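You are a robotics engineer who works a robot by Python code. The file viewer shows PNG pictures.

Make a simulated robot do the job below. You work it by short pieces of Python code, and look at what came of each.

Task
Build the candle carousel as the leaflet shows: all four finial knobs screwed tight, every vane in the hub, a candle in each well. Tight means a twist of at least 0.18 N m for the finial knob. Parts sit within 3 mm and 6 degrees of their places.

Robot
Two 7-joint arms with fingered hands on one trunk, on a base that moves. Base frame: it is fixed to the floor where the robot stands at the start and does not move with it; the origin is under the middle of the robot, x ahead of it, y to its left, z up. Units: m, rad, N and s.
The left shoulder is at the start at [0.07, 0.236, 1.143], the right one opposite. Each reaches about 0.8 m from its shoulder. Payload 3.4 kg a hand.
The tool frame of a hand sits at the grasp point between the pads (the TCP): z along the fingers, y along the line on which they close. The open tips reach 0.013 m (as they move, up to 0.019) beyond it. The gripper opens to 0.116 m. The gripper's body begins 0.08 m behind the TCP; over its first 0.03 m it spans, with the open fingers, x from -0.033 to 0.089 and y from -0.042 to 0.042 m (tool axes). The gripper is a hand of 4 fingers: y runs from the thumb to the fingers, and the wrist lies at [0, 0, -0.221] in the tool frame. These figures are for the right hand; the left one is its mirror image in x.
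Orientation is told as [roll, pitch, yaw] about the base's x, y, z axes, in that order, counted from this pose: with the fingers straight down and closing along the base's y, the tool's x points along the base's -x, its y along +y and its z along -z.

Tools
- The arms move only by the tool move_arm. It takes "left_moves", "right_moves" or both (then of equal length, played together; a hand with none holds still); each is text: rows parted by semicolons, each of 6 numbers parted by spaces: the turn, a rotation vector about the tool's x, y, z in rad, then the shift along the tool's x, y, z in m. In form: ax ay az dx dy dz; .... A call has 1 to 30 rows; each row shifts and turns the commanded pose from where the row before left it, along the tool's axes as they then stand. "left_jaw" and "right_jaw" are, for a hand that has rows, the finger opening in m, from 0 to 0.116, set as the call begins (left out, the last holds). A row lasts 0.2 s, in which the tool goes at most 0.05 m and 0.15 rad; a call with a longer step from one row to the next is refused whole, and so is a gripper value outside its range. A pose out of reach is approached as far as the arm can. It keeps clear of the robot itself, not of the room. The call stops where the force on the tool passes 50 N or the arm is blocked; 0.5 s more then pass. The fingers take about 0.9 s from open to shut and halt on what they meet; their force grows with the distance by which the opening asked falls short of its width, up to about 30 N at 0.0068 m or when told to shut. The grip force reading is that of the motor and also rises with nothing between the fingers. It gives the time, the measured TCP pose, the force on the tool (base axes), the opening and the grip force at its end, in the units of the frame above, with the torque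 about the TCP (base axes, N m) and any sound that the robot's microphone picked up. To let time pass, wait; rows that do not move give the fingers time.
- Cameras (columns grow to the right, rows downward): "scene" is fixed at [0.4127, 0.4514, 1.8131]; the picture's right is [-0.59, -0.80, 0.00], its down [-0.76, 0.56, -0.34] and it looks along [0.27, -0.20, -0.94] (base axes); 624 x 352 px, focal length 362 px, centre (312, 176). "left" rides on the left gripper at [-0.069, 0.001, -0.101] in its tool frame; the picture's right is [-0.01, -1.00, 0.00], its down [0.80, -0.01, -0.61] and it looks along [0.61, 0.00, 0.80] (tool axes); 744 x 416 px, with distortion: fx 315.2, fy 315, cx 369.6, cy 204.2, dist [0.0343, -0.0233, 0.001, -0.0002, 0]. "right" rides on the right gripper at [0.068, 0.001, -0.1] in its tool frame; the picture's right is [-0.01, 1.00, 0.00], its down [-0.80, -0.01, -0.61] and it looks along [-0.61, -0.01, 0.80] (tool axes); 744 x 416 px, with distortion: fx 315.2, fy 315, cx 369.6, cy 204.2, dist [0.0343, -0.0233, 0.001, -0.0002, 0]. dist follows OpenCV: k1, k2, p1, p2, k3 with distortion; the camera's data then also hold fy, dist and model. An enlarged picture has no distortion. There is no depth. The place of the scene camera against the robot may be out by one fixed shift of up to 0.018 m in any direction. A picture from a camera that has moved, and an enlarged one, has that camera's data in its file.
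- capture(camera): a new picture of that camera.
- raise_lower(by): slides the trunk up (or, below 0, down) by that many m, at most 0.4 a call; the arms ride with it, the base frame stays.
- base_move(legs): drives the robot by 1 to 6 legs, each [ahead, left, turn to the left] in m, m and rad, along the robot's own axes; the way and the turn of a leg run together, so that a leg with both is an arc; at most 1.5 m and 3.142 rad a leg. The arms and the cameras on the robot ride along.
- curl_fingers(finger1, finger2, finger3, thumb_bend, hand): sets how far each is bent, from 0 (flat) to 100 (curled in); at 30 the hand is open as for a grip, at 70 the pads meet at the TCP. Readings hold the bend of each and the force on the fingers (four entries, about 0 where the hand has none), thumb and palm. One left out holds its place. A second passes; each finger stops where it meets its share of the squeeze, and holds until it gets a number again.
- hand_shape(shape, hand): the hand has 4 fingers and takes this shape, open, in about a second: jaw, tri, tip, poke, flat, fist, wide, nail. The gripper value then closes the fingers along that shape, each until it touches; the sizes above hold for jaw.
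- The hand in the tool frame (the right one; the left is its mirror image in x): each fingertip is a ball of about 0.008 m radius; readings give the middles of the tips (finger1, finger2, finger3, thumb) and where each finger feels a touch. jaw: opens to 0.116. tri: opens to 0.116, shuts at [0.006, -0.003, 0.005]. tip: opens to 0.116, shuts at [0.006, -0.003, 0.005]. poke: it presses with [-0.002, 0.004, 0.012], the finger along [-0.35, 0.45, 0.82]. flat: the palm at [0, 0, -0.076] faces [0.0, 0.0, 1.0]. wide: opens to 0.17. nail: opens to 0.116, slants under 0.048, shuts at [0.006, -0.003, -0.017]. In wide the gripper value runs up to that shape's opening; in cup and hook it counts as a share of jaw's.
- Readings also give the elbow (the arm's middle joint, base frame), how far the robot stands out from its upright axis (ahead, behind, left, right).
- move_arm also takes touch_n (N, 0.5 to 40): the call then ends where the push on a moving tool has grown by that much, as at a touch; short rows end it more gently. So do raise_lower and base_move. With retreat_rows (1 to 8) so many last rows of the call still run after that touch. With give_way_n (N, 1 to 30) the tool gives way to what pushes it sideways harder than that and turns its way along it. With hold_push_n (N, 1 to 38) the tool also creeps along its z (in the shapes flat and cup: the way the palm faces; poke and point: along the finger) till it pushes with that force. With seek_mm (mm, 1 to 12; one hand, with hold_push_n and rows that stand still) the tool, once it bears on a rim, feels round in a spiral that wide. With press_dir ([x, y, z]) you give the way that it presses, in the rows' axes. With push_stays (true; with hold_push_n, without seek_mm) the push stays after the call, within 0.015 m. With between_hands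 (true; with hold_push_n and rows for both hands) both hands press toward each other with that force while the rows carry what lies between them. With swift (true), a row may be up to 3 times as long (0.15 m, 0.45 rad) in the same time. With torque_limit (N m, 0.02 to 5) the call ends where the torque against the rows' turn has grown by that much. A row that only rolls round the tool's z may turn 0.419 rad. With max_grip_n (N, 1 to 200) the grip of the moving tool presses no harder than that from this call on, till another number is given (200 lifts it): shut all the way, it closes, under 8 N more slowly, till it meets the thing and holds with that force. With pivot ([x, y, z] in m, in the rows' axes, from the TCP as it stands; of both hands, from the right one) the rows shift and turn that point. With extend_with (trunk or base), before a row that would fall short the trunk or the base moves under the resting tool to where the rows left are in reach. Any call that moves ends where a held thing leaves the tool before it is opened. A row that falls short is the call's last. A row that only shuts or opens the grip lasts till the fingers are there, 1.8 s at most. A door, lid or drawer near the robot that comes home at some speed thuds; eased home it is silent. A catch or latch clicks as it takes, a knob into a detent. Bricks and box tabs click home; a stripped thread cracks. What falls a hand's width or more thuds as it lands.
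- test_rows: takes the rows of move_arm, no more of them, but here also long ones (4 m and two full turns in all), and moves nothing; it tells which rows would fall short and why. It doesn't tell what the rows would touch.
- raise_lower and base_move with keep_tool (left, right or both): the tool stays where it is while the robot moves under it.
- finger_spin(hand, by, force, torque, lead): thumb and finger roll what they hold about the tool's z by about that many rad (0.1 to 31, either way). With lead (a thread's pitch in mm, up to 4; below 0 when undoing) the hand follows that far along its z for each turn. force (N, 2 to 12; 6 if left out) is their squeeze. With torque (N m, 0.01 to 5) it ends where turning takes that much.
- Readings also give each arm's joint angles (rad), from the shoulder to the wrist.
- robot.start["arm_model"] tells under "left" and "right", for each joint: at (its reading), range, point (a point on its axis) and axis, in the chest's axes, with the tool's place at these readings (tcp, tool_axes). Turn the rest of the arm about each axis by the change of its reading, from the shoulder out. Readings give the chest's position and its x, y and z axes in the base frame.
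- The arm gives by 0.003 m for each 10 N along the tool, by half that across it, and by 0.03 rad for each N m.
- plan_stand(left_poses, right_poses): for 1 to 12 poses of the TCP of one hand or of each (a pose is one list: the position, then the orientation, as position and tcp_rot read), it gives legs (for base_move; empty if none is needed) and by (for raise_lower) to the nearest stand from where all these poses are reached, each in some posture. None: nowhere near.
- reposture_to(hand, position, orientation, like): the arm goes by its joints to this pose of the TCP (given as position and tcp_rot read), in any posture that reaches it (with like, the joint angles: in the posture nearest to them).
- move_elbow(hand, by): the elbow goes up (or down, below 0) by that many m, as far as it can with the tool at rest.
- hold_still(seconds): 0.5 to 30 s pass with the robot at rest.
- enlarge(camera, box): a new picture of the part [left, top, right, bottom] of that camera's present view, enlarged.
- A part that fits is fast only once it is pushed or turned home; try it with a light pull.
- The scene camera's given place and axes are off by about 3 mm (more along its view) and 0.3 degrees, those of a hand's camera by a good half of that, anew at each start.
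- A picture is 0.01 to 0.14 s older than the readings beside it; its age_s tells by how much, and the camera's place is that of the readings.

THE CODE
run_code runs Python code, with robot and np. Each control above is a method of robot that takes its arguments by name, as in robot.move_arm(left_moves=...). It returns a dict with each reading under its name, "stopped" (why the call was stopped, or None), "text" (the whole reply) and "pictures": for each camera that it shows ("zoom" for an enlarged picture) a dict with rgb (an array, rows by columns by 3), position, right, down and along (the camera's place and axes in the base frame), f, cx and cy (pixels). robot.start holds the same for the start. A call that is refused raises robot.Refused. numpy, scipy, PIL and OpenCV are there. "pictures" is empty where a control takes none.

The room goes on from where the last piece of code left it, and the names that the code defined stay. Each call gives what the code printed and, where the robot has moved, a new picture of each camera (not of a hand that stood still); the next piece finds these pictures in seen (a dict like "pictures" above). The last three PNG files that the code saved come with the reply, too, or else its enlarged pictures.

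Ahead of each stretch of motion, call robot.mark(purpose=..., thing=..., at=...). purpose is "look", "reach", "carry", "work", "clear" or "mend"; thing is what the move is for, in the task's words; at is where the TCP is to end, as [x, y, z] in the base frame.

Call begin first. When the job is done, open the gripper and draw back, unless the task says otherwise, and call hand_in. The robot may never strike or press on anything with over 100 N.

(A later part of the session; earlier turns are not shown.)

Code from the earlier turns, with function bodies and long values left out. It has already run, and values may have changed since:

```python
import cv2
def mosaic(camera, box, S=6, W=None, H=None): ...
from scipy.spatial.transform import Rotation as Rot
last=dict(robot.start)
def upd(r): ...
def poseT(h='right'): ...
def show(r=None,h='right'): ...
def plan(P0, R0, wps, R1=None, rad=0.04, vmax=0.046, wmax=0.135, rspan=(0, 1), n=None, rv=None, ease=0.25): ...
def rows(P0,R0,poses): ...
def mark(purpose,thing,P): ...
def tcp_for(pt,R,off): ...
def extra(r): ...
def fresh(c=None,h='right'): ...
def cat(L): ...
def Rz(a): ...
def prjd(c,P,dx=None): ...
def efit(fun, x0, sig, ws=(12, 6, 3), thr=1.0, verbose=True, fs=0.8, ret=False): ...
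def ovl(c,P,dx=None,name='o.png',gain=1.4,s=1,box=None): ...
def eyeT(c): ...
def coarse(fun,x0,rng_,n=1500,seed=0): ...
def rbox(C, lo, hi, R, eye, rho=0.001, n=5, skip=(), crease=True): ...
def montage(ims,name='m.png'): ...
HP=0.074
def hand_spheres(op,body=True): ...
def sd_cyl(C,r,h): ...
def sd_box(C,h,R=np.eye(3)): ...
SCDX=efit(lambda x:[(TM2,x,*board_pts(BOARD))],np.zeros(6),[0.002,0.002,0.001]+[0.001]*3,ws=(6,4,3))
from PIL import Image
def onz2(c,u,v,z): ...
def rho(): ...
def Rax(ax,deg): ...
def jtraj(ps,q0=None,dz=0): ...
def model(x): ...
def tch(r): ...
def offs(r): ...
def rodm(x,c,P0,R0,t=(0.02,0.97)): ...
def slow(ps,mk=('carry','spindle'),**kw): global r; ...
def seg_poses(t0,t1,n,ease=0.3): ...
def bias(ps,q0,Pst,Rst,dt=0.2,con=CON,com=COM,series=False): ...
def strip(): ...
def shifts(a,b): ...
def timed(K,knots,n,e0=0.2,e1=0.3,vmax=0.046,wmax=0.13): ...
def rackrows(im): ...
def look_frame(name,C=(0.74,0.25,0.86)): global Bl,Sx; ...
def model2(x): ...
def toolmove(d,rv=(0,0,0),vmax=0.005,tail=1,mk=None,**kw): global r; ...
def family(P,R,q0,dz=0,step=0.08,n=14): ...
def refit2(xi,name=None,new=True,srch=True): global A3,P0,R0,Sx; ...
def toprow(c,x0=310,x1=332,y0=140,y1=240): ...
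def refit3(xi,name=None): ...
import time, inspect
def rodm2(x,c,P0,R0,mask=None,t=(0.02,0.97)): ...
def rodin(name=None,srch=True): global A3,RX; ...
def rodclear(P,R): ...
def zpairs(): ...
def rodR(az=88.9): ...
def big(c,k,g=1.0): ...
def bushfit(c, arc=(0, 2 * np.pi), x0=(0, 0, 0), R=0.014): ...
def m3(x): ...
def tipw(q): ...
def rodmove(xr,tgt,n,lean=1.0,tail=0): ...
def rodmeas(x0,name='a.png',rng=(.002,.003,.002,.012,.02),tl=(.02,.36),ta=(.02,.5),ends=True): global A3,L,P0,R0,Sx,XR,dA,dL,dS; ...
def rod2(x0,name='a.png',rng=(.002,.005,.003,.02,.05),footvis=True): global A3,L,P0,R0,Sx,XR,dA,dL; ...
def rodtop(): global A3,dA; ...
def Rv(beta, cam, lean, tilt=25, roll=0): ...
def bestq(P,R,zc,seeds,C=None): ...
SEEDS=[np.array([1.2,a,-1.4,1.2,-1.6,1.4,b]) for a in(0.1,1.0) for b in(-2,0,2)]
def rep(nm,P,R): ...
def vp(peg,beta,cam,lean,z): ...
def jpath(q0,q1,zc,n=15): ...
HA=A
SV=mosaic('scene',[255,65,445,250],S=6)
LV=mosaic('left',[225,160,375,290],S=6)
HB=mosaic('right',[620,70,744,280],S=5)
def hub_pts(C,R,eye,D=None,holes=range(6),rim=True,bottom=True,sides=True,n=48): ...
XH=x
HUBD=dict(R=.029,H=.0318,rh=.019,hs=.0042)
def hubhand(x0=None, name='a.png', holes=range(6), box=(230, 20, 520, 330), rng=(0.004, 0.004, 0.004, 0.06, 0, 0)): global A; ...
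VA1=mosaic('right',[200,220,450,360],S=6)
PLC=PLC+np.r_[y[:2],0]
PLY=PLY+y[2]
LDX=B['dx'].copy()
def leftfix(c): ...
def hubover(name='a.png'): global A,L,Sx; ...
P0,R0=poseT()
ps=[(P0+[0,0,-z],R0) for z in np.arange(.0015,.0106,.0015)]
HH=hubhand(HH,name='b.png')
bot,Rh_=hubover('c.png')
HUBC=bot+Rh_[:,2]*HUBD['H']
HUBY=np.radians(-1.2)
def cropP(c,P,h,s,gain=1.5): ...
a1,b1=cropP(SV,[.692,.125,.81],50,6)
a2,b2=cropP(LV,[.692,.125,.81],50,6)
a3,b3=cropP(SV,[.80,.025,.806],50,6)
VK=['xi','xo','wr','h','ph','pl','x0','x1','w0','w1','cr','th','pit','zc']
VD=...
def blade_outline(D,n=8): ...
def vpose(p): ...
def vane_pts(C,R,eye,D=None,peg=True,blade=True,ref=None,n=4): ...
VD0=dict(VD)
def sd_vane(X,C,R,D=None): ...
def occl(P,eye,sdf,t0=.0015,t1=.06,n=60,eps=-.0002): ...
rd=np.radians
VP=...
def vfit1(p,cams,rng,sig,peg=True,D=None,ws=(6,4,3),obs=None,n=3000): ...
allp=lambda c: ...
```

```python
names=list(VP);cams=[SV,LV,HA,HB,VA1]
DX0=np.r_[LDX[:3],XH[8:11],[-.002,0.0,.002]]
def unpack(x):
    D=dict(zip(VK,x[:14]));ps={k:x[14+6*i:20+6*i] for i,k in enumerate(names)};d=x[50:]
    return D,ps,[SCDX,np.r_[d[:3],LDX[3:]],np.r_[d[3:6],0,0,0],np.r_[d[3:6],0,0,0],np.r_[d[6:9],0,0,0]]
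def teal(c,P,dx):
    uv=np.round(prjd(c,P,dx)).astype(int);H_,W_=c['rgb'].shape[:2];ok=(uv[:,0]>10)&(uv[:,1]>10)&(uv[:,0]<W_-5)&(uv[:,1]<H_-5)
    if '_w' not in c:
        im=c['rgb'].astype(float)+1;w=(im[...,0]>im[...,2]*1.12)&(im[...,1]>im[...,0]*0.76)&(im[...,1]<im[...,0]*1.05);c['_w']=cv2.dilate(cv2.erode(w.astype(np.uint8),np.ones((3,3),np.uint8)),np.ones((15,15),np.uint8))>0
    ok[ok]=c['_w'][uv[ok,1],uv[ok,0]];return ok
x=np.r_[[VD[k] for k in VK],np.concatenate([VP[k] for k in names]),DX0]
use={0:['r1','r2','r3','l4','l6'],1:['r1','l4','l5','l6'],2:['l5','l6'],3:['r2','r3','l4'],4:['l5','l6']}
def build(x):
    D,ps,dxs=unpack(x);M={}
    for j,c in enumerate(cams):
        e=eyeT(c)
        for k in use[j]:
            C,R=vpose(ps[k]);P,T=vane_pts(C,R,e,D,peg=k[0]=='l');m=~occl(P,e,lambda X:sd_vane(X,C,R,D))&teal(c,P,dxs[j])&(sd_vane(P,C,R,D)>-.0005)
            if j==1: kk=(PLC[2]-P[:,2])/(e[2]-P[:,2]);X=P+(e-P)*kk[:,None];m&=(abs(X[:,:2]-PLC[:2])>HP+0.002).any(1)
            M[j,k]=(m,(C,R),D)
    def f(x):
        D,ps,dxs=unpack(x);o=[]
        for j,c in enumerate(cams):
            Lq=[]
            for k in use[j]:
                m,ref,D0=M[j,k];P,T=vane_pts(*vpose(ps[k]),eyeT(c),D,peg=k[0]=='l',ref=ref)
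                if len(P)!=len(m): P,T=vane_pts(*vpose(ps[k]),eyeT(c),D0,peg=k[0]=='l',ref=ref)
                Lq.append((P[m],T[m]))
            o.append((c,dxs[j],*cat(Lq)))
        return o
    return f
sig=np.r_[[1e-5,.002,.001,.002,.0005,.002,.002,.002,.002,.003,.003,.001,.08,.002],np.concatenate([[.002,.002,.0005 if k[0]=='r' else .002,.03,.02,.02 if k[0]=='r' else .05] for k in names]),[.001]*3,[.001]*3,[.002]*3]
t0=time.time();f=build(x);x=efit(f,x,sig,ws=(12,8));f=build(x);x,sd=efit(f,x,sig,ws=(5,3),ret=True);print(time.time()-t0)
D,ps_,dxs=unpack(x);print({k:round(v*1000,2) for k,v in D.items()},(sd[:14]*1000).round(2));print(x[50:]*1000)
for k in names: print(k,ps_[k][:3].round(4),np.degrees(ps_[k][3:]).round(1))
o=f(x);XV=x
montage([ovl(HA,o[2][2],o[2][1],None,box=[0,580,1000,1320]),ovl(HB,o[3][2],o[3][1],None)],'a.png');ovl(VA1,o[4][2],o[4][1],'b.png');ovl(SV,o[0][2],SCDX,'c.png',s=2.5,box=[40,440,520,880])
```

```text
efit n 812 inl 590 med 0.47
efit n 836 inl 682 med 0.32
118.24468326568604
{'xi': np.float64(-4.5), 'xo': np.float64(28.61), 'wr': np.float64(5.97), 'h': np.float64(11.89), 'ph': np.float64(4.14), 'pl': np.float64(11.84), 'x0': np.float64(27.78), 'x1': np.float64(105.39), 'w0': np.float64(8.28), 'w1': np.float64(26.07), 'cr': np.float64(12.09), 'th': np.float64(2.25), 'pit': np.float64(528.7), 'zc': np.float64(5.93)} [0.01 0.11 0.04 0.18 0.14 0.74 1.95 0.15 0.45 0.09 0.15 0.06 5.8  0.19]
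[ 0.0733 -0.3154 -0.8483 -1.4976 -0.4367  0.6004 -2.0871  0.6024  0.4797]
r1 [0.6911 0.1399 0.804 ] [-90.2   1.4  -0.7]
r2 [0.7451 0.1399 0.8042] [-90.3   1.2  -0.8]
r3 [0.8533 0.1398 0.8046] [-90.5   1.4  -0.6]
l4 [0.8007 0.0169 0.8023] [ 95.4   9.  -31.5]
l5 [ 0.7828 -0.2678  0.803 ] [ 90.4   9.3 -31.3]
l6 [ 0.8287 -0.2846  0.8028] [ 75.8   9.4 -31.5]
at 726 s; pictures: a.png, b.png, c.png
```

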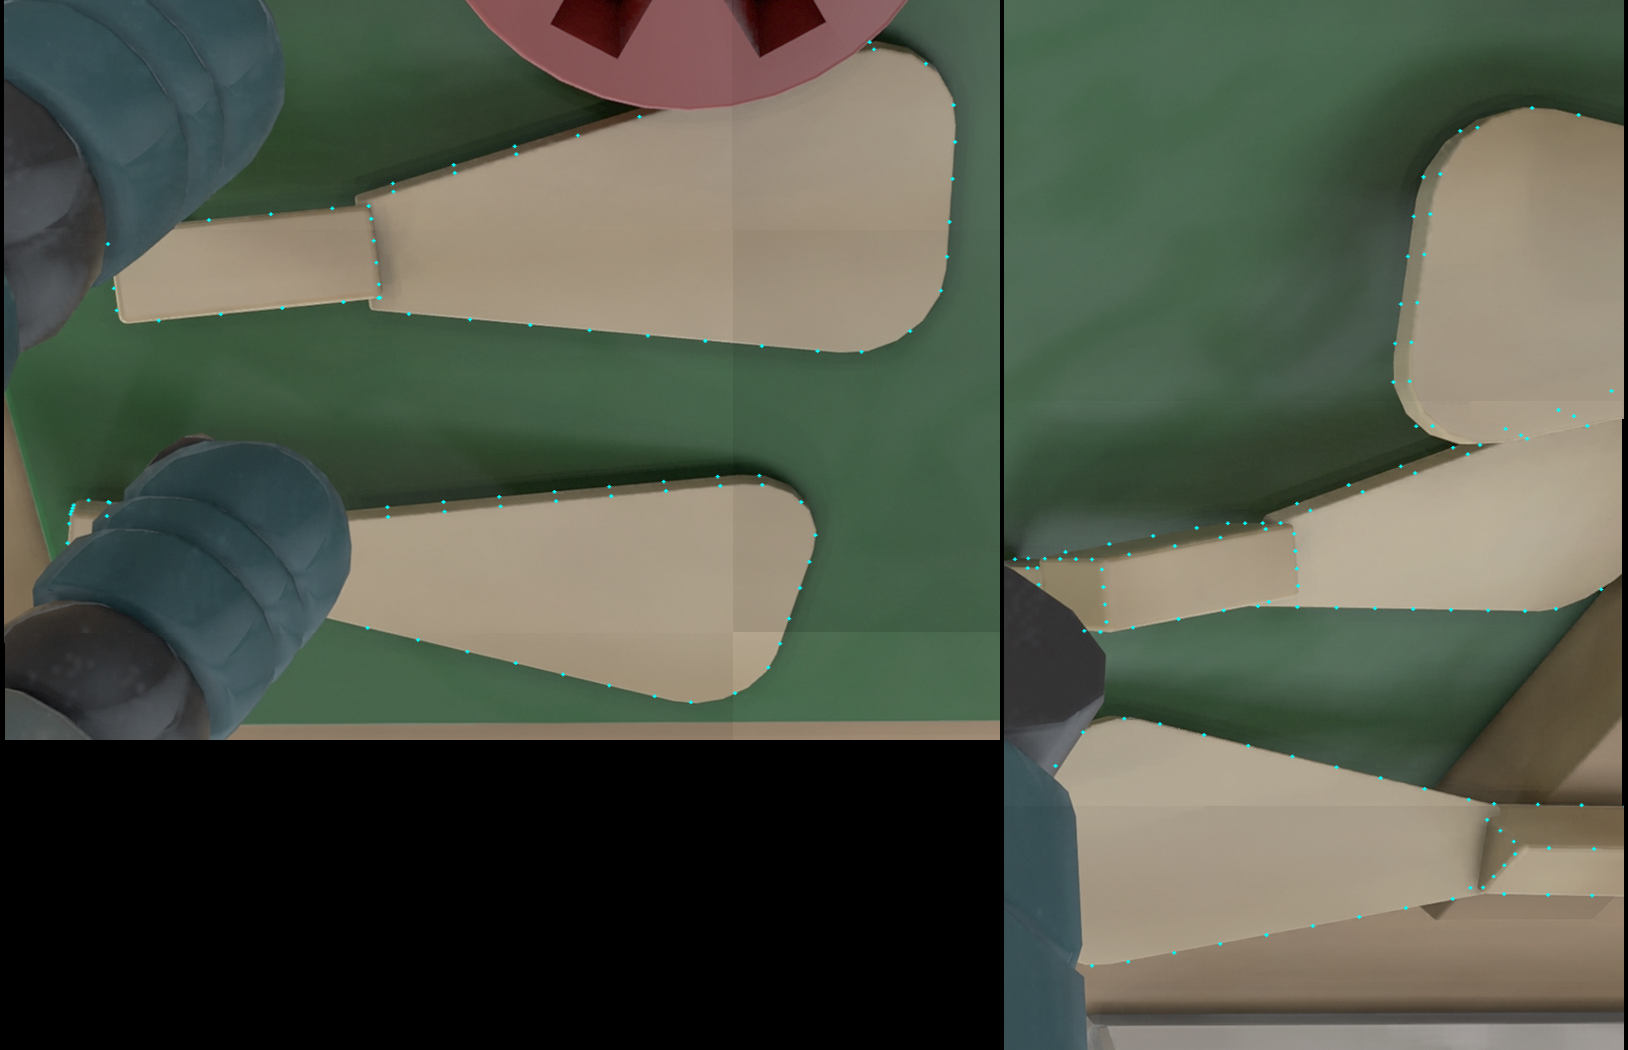

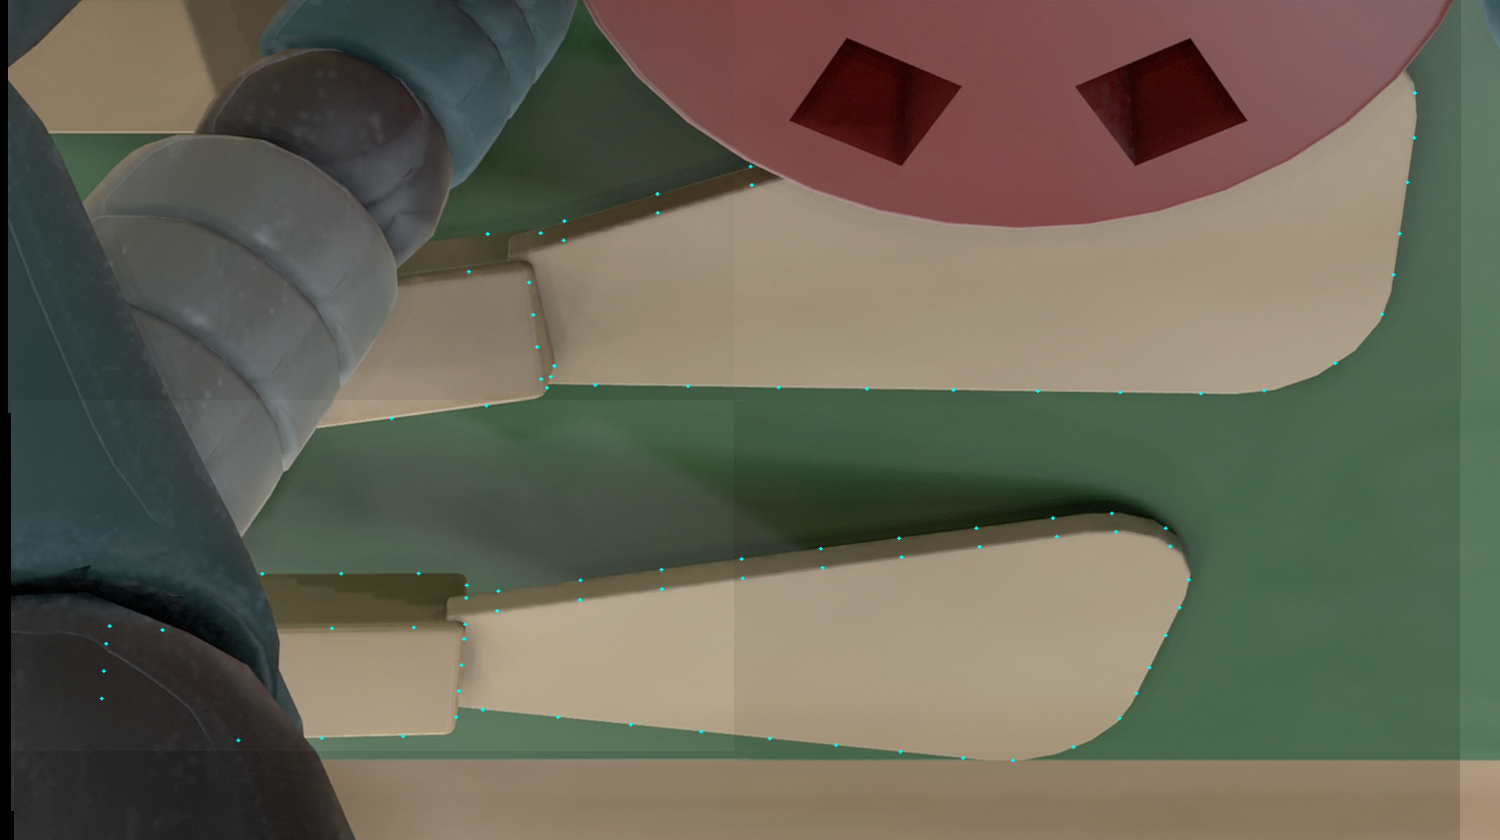

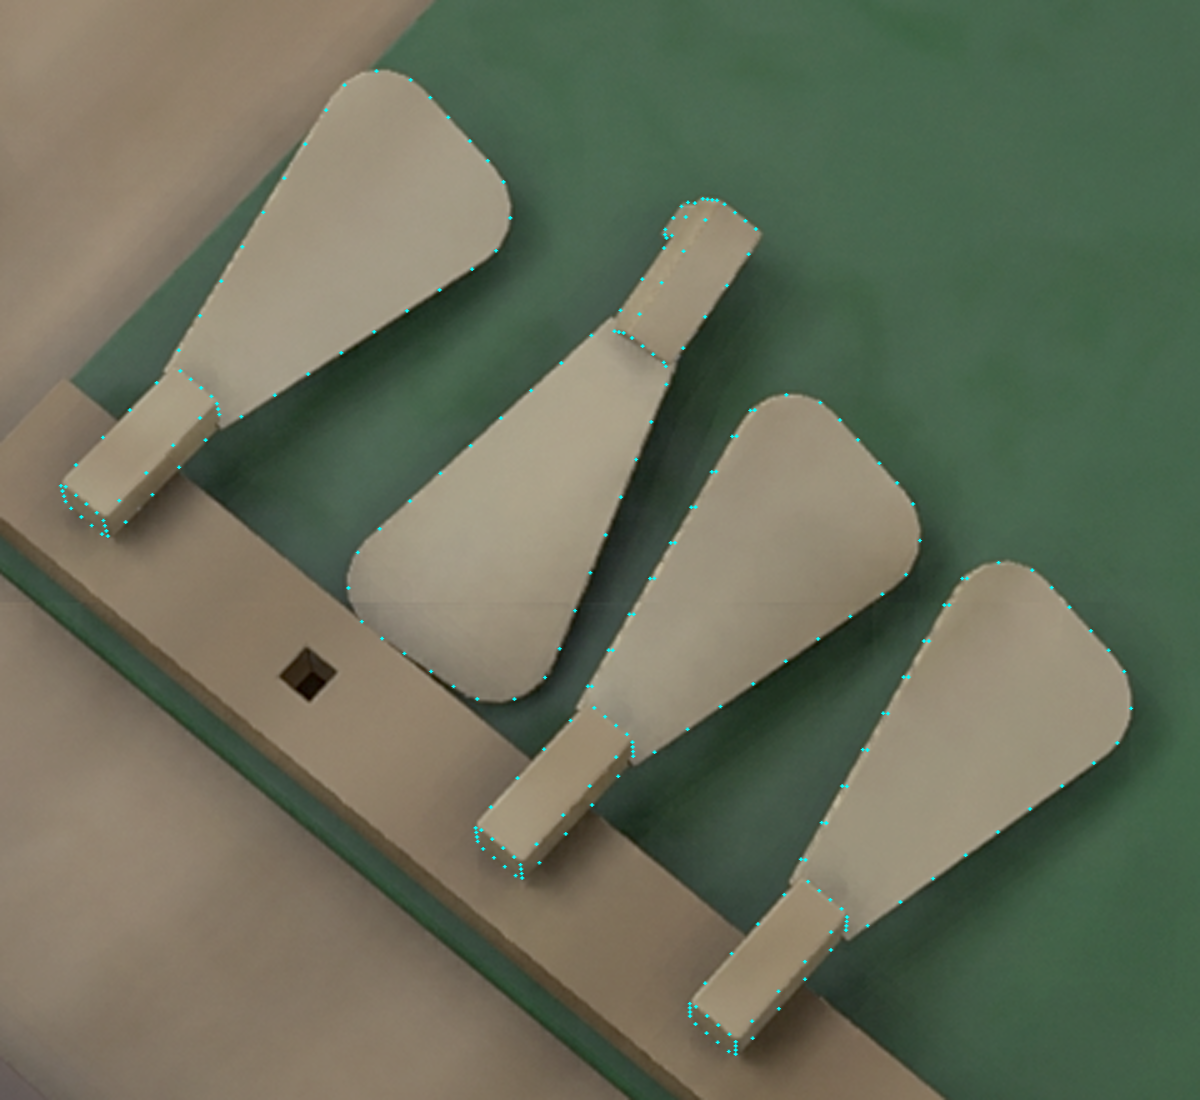

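```python
VD={k:float(v) for k,v in D.items()};VD.update(wr=.006,h=.012,ph=.004,pl=.012,zc=.006);VD0=dict(VD);VP={k:np.array(v) for k,v in ps_.items()}
def grasp(C,R,lean='in',tilt=25,gx=.0185,gz=.0085):
    t=np.radians(tilt if lean=='in' else -tilt);z=np.array([np.sin(t),0,-np.cos(t)]);x=np.array([-np.cos(t),0,-np.sin(t)]);Rt=R@np.stack([x,np.cross(z,x),z],1)
    return tcp_for(C+R@[gx,0,gz],Rt,[.019 if lean=='in' else -.019,.0011,.0045]),Rt
def slot(beta,dz=0):
    R=Rz(np.radians(beta)+HUBY);return HUBC+R@[HUBD['rh'],0,dz],R
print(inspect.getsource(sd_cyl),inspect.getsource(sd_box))
def box_(lo,hi):
    lo,hi=np.array(lo),np.array(hi)
    def f(X):
        q=np.maximum(lo-X,X-hi);return np.linalg.norm(np.maximum(q,0),axis=1)+np.minimum(q.max(1),0)
    return f
def cyl_(C,R,z0,z1):
    def f(X):
        q=np.c_[np.linalg.norm(X[:,:2]-np.array(C)[:2],axis=1)-R,np.maximum(z0-X[:,2],X[:,2]-z1)];return np.linalg.norm(np.maximum(q,0),axis=1)+np.minimum(q.max(1),0)
    return f
for px in ((22,826),(89,772),(738,1307),(689,1368)): print(onz2(SV,px[0]/1.3,px[1]/1.3,.804))
FIX={'mat':box_([.551,-.3,.7],[.89,.165,.7888]),'vrack':box_([.553,.124,.78],[.885,.156,.804]),'crack':box_([.557,-.294,.78],[.757,-.259,.805]),'hub':cyl_(HUBC,.029,HUBC[2]-.032,HUBC[2]),
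 'plate':box_([PLC[0]-.075,PLC[1]-.075,.921],[PLC[0]+.075,PLC[1]+.075,.9301]),'board':box_([.61,.233,.78],[.865,.488,.8024])}
for i,(a,b) in enumerate(((1,1),(1,-1),(-1,1),(-1,-1))):
    c=PLC+Rz(PLY)@[.06*a,.06*b,0];FIX['knob%d'%i]=cyl_(c,.0137,.93,.959);FIX['col%d'%i]=cyl_(c,.0135,.80,.922)
def vobs(C,R): return lambda X:sd_vane(X,C,R)
def clr(P,R,op,obs,op2=None,sel=None):
    S=hand_spheres(op)
    if op2 is not None:
        S2=hand_spheres(op2);m=(S[:,0]*sel<-.01)&(S[:,2]>-.08);S[m]=S2[m]
    Q=P+S[:,:3]@R.T;d={k:round(float((f(Q)-S[:,3]).min())*1000,1) for k,f in obs.items()};return dict(sorted(d.items(),key=lambda t:t[1])[:4])
def own(C,R,P,Rt,sel,op):
    S=hand_spheres(op);S=S[(S[:,0]*sel<-.01)|(S[:,2]<-.08)];return round(float((sd_vane(P+S[:,:3]@Rt.T,C,R)-S[:,3]).min())*1000,1)
for lean in('in','out'):
    sel=1 if lean=='in' else -1;print('=====',lean)
    for k in names:
        C,R=vpose(VP[k]);P,Rt=grasp(C,R,lean);o=dict(FIX);o.update({j:vobs(*vpose(VP[j])) for j in names if j!=k and (k[0]=='r' or j[0]=='l')})
        b=bestq(P,Rt,1.20,SEEDS);print(k,'own',[own(C,R,P,Rt,sel,op) for op in(0,.008,.016,.026)],clr(P,Rt,.026,o),clr(P,Rt,.008,o,0,sel),None if b is None else (round(b[0],2),b[1].round(2)))
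    for beta in(0,60,120,180,240,300):
        C,R=slot(beta);P,Rt=grasp(C,R,lean);o=dict(FIX);o.update({'v%d'%j:vobs(*slot(j)) for j in range(0,360,60) if j!=beta})
        b=bestq(P+[0,0,.02],Rt,1.20,SEEDS);print(beta,clr(P,Rt,.022,o),clr(P,Rt,.008,o,0,sel),None if b is None else (round(b[0],2),b[1].round(2)))
```

```text
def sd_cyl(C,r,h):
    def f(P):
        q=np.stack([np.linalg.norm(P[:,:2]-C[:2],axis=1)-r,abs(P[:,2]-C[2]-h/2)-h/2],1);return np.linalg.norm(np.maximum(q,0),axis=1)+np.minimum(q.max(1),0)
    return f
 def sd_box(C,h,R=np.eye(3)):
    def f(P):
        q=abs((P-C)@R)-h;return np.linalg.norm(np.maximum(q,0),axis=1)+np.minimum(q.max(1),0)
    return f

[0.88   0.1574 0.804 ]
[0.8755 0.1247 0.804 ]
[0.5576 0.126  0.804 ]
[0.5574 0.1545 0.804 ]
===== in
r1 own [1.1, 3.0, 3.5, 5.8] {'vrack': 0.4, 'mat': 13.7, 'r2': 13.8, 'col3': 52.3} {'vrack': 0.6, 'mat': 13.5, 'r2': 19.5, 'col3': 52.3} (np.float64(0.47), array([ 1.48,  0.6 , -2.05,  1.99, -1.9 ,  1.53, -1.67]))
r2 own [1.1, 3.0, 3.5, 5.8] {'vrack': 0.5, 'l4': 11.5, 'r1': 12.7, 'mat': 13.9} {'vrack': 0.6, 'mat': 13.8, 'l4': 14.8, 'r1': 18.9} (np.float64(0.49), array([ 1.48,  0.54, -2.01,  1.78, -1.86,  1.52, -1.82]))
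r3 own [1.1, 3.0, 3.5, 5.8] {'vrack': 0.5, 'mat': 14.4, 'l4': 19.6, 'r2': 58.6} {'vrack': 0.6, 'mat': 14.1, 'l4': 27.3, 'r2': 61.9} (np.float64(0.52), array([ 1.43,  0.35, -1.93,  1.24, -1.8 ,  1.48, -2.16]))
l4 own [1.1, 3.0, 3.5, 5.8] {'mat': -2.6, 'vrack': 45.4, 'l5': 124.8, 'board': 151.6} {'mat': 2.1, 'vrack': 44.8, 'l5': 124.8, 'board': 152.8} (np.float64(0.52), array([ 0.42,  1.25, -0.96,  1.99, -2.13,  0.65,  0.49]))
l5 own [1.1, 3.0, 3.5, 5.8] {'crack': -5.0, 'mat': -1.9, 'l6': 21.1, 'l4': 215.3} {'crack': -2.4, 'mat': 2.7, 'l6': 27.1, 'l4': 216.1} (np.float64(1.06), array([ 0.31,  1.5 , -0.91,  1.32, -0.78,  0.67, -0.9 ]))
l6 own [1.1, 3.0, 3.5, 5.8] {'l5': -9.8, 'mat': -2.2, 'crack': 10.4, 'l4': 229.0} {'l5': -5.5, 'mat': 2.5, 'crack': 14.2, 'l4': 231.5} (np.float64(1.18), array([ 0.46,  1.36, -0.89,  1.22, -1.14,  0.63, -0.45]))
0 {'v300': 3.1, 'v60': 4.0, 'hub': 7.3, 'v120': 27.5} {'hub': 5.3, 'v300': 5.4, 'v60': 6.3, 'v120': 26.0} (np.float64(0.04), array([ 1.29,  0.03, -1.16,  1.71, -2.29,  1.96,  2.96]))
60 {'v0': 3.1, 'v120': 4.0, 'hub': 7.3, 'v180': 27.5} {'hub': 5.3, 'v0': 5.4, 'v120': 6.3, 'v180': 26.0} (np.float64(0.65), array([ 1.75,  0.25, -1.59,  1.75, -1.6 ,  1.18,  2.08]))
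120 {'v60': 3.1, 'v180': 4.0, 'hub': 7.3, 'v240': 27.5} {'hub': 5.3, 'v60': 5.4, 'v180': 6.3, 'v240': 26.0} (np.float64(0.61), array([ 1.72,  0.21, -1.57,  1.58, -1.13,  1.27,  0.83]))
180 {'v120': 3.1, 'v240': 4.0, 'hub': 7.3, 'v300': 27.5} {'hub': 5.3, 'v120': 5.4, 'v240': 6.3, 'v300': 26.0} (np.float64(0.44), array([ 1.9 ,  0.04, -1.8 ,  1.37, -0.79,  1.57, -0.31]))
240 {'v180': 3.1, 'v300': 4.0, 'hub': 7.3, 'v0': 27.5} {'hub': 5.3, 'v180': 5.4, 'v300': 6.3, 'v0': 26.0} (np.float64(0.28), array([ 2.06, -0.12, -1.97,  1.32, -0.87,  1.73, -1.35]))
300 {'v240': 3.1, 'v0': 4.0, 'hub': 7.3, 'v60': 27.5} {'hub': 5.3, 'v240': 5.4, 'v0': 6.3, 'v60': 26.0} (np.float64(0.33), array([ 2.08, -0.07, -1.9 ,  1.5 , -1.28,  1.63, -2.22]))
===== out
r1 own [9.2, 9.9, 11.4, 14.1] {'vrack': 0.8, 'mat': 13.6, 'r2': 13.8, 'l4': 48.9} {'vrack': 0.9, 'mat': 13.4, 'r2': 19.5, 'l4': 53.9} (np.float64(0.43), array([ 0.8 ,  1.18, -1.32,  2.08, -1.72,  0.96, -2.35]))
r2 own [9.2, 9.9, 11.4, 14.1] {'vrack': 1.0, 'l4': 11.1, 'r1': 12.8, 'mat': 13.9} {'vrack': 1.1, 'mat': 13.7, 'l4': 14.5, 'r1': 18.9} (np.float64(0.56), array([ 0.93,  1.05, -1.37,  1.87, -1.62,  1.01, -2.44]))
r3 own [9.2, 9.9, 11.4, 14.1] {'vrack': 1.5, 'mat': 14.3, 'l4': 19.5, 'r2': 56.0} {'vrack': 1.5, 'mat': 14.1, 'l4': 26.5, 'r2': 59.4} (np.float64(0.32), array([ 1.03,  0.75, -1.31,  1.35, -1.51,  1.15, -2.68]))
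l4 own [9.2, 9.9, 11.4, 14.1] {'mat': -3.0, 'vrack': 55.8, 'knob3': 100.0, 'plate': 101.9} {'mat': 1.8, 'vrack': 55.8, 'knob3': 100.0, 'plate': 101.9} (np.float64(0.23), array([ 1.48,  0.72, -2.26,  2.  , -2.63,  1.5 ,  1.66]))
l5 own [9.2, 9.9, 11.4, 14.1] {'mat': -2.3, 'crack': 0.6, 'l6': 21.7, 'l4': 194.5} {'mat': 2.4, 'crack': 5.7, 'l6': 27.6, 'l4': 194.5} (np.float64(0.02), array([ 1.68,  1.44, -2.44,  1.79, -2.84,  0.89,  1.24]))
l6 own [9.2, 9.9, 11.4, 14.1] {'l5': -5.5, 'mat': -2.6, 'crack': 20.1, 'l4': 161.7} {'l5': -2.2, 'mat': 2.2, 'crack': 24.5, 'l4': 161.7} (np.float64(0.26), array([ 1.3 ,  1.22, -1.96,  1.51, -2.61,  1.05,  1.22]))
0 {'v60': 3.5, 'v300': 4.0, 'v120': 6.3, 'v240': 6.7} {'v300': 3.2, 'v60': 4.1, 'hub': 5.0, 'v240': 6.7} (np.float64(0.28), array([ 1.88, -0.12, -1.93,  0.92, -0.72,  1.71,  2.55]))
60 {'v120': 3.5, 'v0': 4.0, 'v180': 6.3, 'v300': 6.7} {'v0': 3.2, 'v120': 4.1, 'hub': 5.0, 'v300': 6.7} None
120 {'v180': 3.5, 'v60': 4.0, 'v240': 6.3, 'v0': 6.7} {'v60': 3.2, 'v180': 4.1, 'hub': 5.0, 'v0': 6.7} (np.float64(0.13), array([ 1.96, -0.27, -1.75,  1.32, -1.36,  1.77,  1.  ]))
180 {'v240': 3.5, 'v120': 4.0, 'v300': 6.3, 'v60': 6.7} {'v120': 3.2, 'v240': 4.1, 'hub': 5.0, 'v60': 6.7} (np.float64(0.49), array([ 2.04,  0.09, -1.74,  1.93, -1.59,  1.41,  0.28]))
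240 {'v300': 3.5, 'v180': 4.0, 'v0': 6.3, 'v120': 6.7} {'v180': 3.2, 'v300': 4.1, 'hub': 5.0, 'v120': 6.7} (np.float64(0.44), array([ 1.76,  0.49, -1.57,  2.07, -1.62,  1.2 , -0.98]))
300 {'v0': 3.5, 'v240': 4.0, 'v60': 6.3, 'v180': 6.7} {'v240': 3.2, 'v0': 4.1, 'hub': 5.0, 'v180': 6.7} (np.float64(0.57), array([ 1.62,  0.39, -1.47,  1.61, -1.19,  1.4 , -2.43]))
at 726 s; pictures: none, as the robot has not moved
```

```python
GK=dict(tilt=28,gx=.020,gz=.009)
def pathclr(ps,op,obs,held=None):
    out=[]
    for P,R in ps:
        d=clr(P,R,op,obs);k=next(iter(d));o=(k,d[k])
        if held is not None:
            X=P+held@R.T;e={j:float(f(X).min())*1000 for j,f in obs.items()};j=min(e,key=e.get);o+=(j,round(e[j],1))
        out.append(o)
    return out
def scene_obs(skip=()):
    o=dict(FIX);o.update({j:vobs(*vpose(VP[j])) for j in VP if j not in skip});o.update({'v%d'%j:vobs(*slot(j)) for j in PLACED if j not in skip});return o
PLACED=[]
C,R=vpose(VP['r2']);PGr,RG=grasp(C,R,'in',**GK);print(own(C,R,PGr,RG,1,0),clr(PGr,RG,.026,scene_obs(['r2'])))
P0,R0=poseT();PHv=PGr+[0,0,.03]
def turnpath(P0,R0,wps,R1,dyaw,rspan=(0,1),tspan=None,**pk):
    # turn about the vertical by dyaw (deg, any size); the rest of the turn is blended in
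    ps=plan(P0,np.eye(3),wps,None,rv=[0,0,np.radians(dyaw)],rspan=rspan,**pk);rest=Rot.from_matrix((Rz(np.radians(dyaw))@R0).T@R1).as_rotvec()
    ang=np.unwrap(np.r_[0,[np.arctan2(R[1,0],R[0,0]) for P,R in ps]])[1:];k=ang/np.radians(dyaw)
    if tspan: k=np.clip((k-tspan[0])/(tspan[1]-tspan[0]),0,1)
    return [(P,R@R0@Rot.from_rotvec(rest*a).as_matrix()) for (P,R),a in zip(ps,k)]
wps=[P0+[0,0,.06],[.742,.20,1.03],[.745,.125,.90],PHv]
ps=[(P0,R0)]+turnpath(P0,R0,wps,RG,240,rspan=(.08,.85),tspan=(.5,1),rad=.05,wmax=.27,vmax=.04)
print(len(ps),pathclr(ps,.06,scene_obs()));print(jtraj(ps)[::3].round(2))
t=robot.test_rows(right_moves=rows(P0,R0,ps));print(t['text'])
```

```text
3.2 {'vrack': 1.9, 'l4': 11.6, 'r1': 12.8, 'mat': 14.4}
25 [('hub', 4.1), ('hub', 4.1), ('hub', 4.1), ('hub', 10.4), ('hub', 18.8), ('hub', 27.1), ('hub', 29.8), ('hub', 30.2), ('hub', 40.2), ('hub', 41.9), ('hub', 46.0), ('hub', 54.3), ('hub', 68.2), ('knob1', 67.5), ('knob1', 69.0), ('plate', 72.7), ('plate', 75.4), ('knob1', 65.8), ('knob1', 43.7), ('knob1', 33.9), ('plate', 36.2), ('plate', 35.7), ('r1', 31.8), ('r1', 23.0), ('r1', 20.1)]
[[ 1.54  0.1  -1.48  1.56 -1.6   1.67  2.5   0.  ]
 [ 1.59  0.1  -1.43  1.56 -1.56  1.72  2.5   0.  ]
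 [ 1.61  0.22 -1.38  1.66 -1.52  1.76  1.9   0.  ]
 [ 1.56  0.42 -1.37  1.82 -1.53  1.76  1.06  0.  ]
 [ 1.5   0.61 -1.36  1.93 -1.54  1.74  0.17  0.  ]
 [ 1.43  0.64 -1.41  1.81 -1.51  1.8  -0.77  0.  ]
 [ 1.41  0.55 -1.58  1.76 -1.69  1.88 -1.52  0.  ]
 [ 1.38  0.56 -1.74  1.83 -1.91  1.81 -1.84  0.  ]
 [ 1.35  0.59 -1.78  1.81 -1.96  1.75 -1.86  0.  ]]
every row is in reach
right fingertips at the last pose, as now bent (base frame): [[0.724, 0.292, 0.842], [0.733, 0.26, 0.859], [0.677, 0.247, 0.859], [0.67, 0.28, 0.842]]
at 726 s; pictures: scene
```

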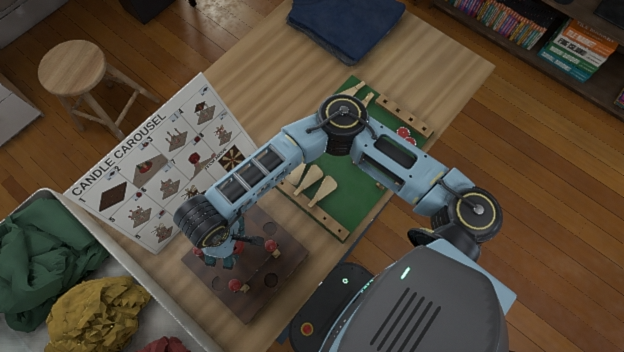

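```python
mark('clear','hub',P0+[0,0,.06])
pre=[(P0,R0)]*2+[(P0+[0,0,z],R0) for z in(.004,.014,.028)]
P1=pre[-1][0];ps=turnpath(P1,R0,[P0+[0,0,.065],[.742,.20,1.03],[.745,.125,.90],PHv],RG,240,rspan=(.03,.85),tspan=(.5,1),rad=.05,wmax=.27,vmax=.04)
r=upd(robot.move_arm(right_moves=rows(P0,R0,pre),right_jaw=.062,max_grip_n=200));show();extra(r)
mark('reach','vane',PHv)
r=upd(robot.move_arm(right_moves=rows(P1,R0,ps),swift=True));show();extra(r)
A=mosaic('right',[240,0,500,300],S=4);A['kind']='right';A['dx']=None;fresh(A);Image.fromarray(big(A,1,1.3)).save('a.png')
```

```text
right uvz [0.7387 0.3583 1.0289] rpy [-0.1 -0.1 30.1] w 0.0623 gf 0.0 F [-0.5 -0.1 -0.6] M [0.02, 0.01, -0.05] ff [0.0, 0.0, 0.1, 0.0, 0.1, 0.0] q [ 1.59  0.1  -1.43  1.58 -1.56  1.71  2.52] zc 1.2012 t 728.3 stop None
right uvz [0.7435 0.1064 0.8539] rpy [ -0.9 -26.6 -89.8] w 0.0623 gf 0.0 F [-0.   0.7  0.1] M [-0.02, -0.01, 0.03] ff [0.0, 0.1, 0.1, 0.1, 0.1, 0.0] q [ 1.45  0.56 -1.91  1.83 -1.88  1.66 -1.81] zc 1.2045 t 733.3 stop None
at 733 s; pictures: scene, right, a.png
```

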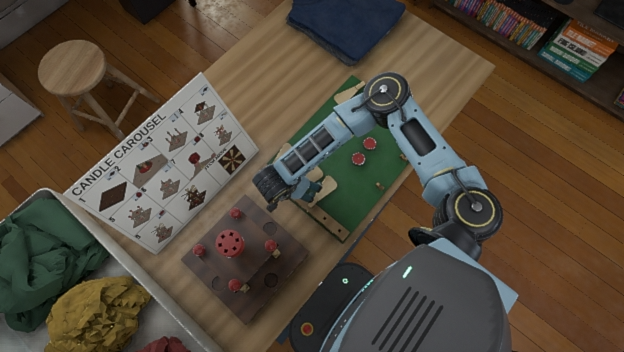

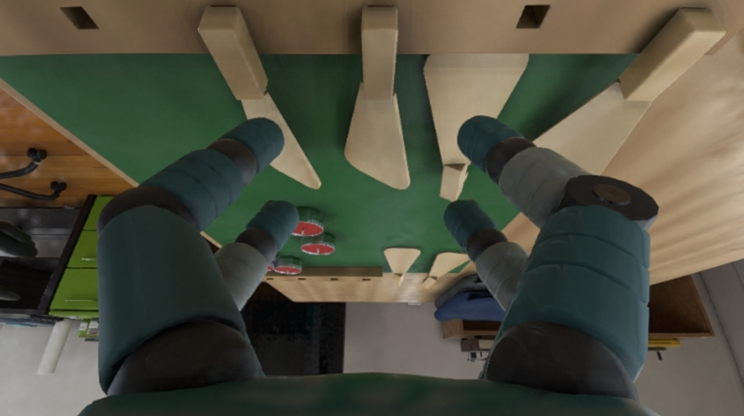

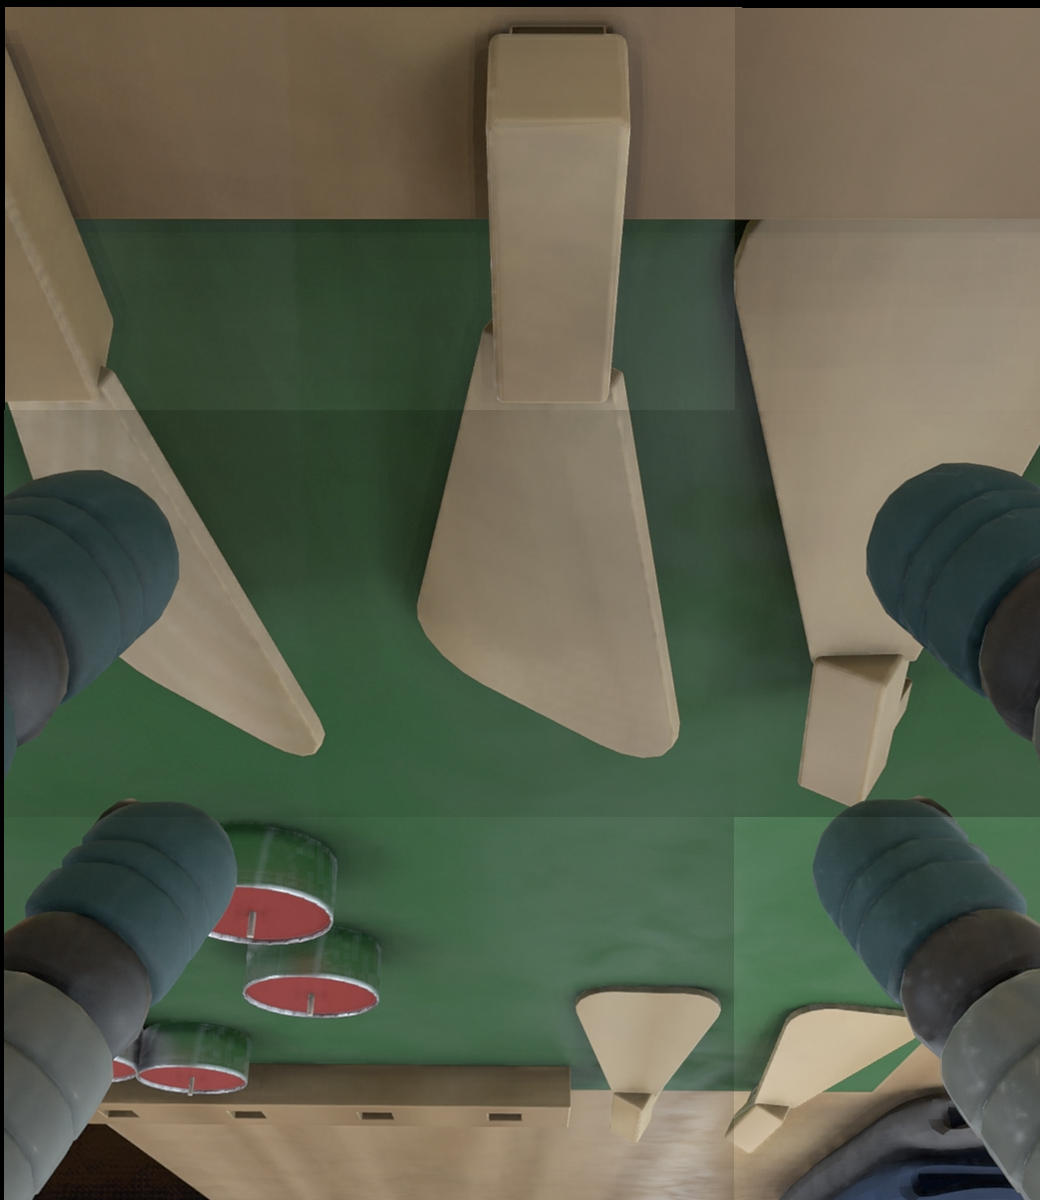

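```python
def shot(box=(250,0,500,330),S=4):
    global A
    A=mosaic('right',list(box),S=S);A['kind']='right';A['dx']=None;fresh(A);return A
def pvec(C,R):
    e=Rot.from_matrix(R).as_euler('xyz');return np.r_[C,e[2],e[1],e[0]]
def handmask(c,P,op1,op2,grow=.001):
    P0,R0=poseT();S=hand_spheres(op1,c['kind']!='right');S2=hand_spheres(op2,c['kind']!='right');m=(S[:,0]<-.01)&(S[:,2]>-.08);S[m]=S2[m]
    dxa=A.get('dx') if c['kind']!='right' else None;Q=P0+S[:,:3]@R0.T+(0 if dxa is None else dxa[:3]);e=eyeT(c)+(0 if c.get('dx') is None else c['dx'][:3])
    if c['kind']=='right' and c.get('dx') is not None: Q=Q+c['dx'][:3]
    d=P-e;L_=np.linalg.norm(d,axis=1);d=d/L_[:,None];t=(Q-e)@d.T;dist=np.sqrt(np.maximum(((Q-e)**2).sum(1)[:,None]-t**2,0))
    return ((dist<S[:,3:4]+grow)&(t<L_[None,:]+.003)).any(0)
def ops():
    F=np.array(last['right_fingertips']);return F[0,1]-F[3,1]-.016,F[1,1]-F[2,1]-.016
def vanecam(C,R,peg=False,rng=(.004,.004,.004,.03,.02,0),sig=(.003,.003,.003,.03,.03,.03),name='a.png',obs=None,c=None,ws=(8,5,3),n=2500):
    c=c or A;e=eyeT(c)
    def mk(C0,R0):
        P,T=vane_pts(C0,R0,e,peg=peg,n=6);m=~occl(P,e,(lambda X:sd_vane(X,C0,R0)) if obs is None else (lambda X:np.minimum(obs(X),sd_vane(X,C0,R0))))&(sd_vane(P,C0,R0)>-.0005)&~handmask(c,P,*ops())
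        Pl,Tl=(P[m]-C0)@R0,T[m]@R0
        def f(x):
            Rr=R0@Rot.from_rotvec(x[[5,4,3]]).as_matrix();return [(c,None,C0+R0@x[:3]+Pl@Rr.T,Tl@Rr.T)]
        return f,lambda x:(C0+R0@x[:3],R0@Rot.from_rotvec(x[[5,4,3]]).as_matrix())
    if rng is not None:
        f,g_=mk(C,R);C,R=g_(coarse(f,np.zeros(6),rng,n=n))
    f,g_=mk(C,R);x,sd=efit(f,np.zeros(6),sig,ws=ws,ret=True);C,R=g_(x);print('vane',C.round(4),np.degrees(pvec(C,R)[3:]).round(1),'sd',(sd*1000).round(2))
    if name: ovl(c,f(x)[0][2],None,name)
    return C,R
def inhand(C,R,lean='in'):
    P0,R0=poseT();G=R.T@(P0+R0@[.019 if lean=='in' else -.019,.0011,.0045]-C);y=R.T@R0[:,1];print('pinch point in vane mm',(G*1000).round(2),'pinch axis',y.round(3),'tilt',np.degrees(np.arcsin((R.T@R0[:,2])[0])).round(1));return R0.T@(C-P0),R0.T@R
C,R=vanecam(*vpose(VP['r2']),obs=FIX['vrack']);inhand(C,R)
```

```text
efit n 75 inl 65 med 0.27
vane [0.7444 0.141  0.8054] [-90.1   1.9  -0.2] sd [0.27 0.05 0.36 0.83 2.41 4.47]
pinch point in vane mm [18.7  -2.6  38.39] pinch axis [ 0.001  1.    -0.011] tilt 28.6
at 733 s; pictures: a.png
```

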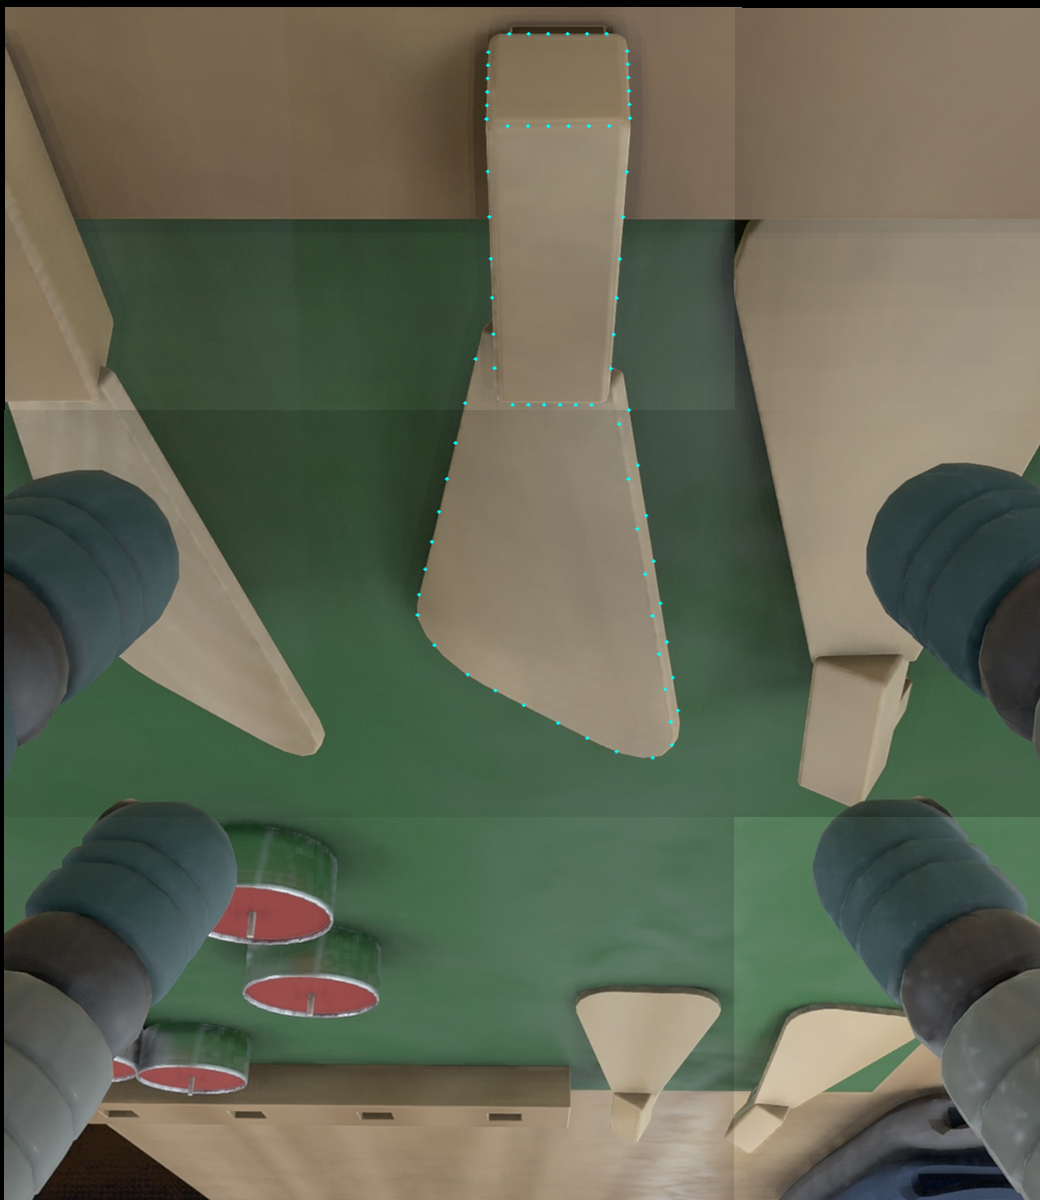

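```python
def seq(ps,mk,**kw): return slow(ps,mk=mk,**kw)
def line(P1,R1,s):
    P0,R0=poseT();w=Rot.from_matrix(R0.T@R1).as_rotvec();return [(P0+(P1-P0)*k,R0@Rot.from_rotvec(w*k).as_matrix()) for k in s]
E5=[.12,.38,.68,.9,1];E6=[.08,.27,.52,.76,.93,1];E3=[.35,.8,1]
PGr,RG=grasp(C,R,'in',**GK)
seq(line(PGr,RG,E6),('reach','vane'),right_jaw=.024)
shot();C,R=vanecam(C,R,obs=FIX['vrack']);inhand(C,R)
```

```text
right uvz [0.7458 0.1041 0.8244] rpy [  0.  -26.  -90.2] w 0.0242 gf 0.0 F [-0.4 -0.2 -0.3] M [0.01, 0.0, -0.05] ff [0.1, 0.0, 0.1, 0.1, 0.0, 0.1] q [ 1.4   0.55 -1.94  1.78 -1.94  1.6  -1.81] zc 1.2045 t 735.0 stop None
efit n 65 inl 54 med 0.2
vane [0.7451 0.1407 0.8049] [-90.1   2.   -0.2] sd [0.25 0.04 0.26 0.87 1.93 4.3 ]
pinch point in vane mm [21.14  0.36  8.53] pinch axis [0.001 1.    0.   ] tilt 28.0
at 735 s; pictures: scene, right, a.png
```

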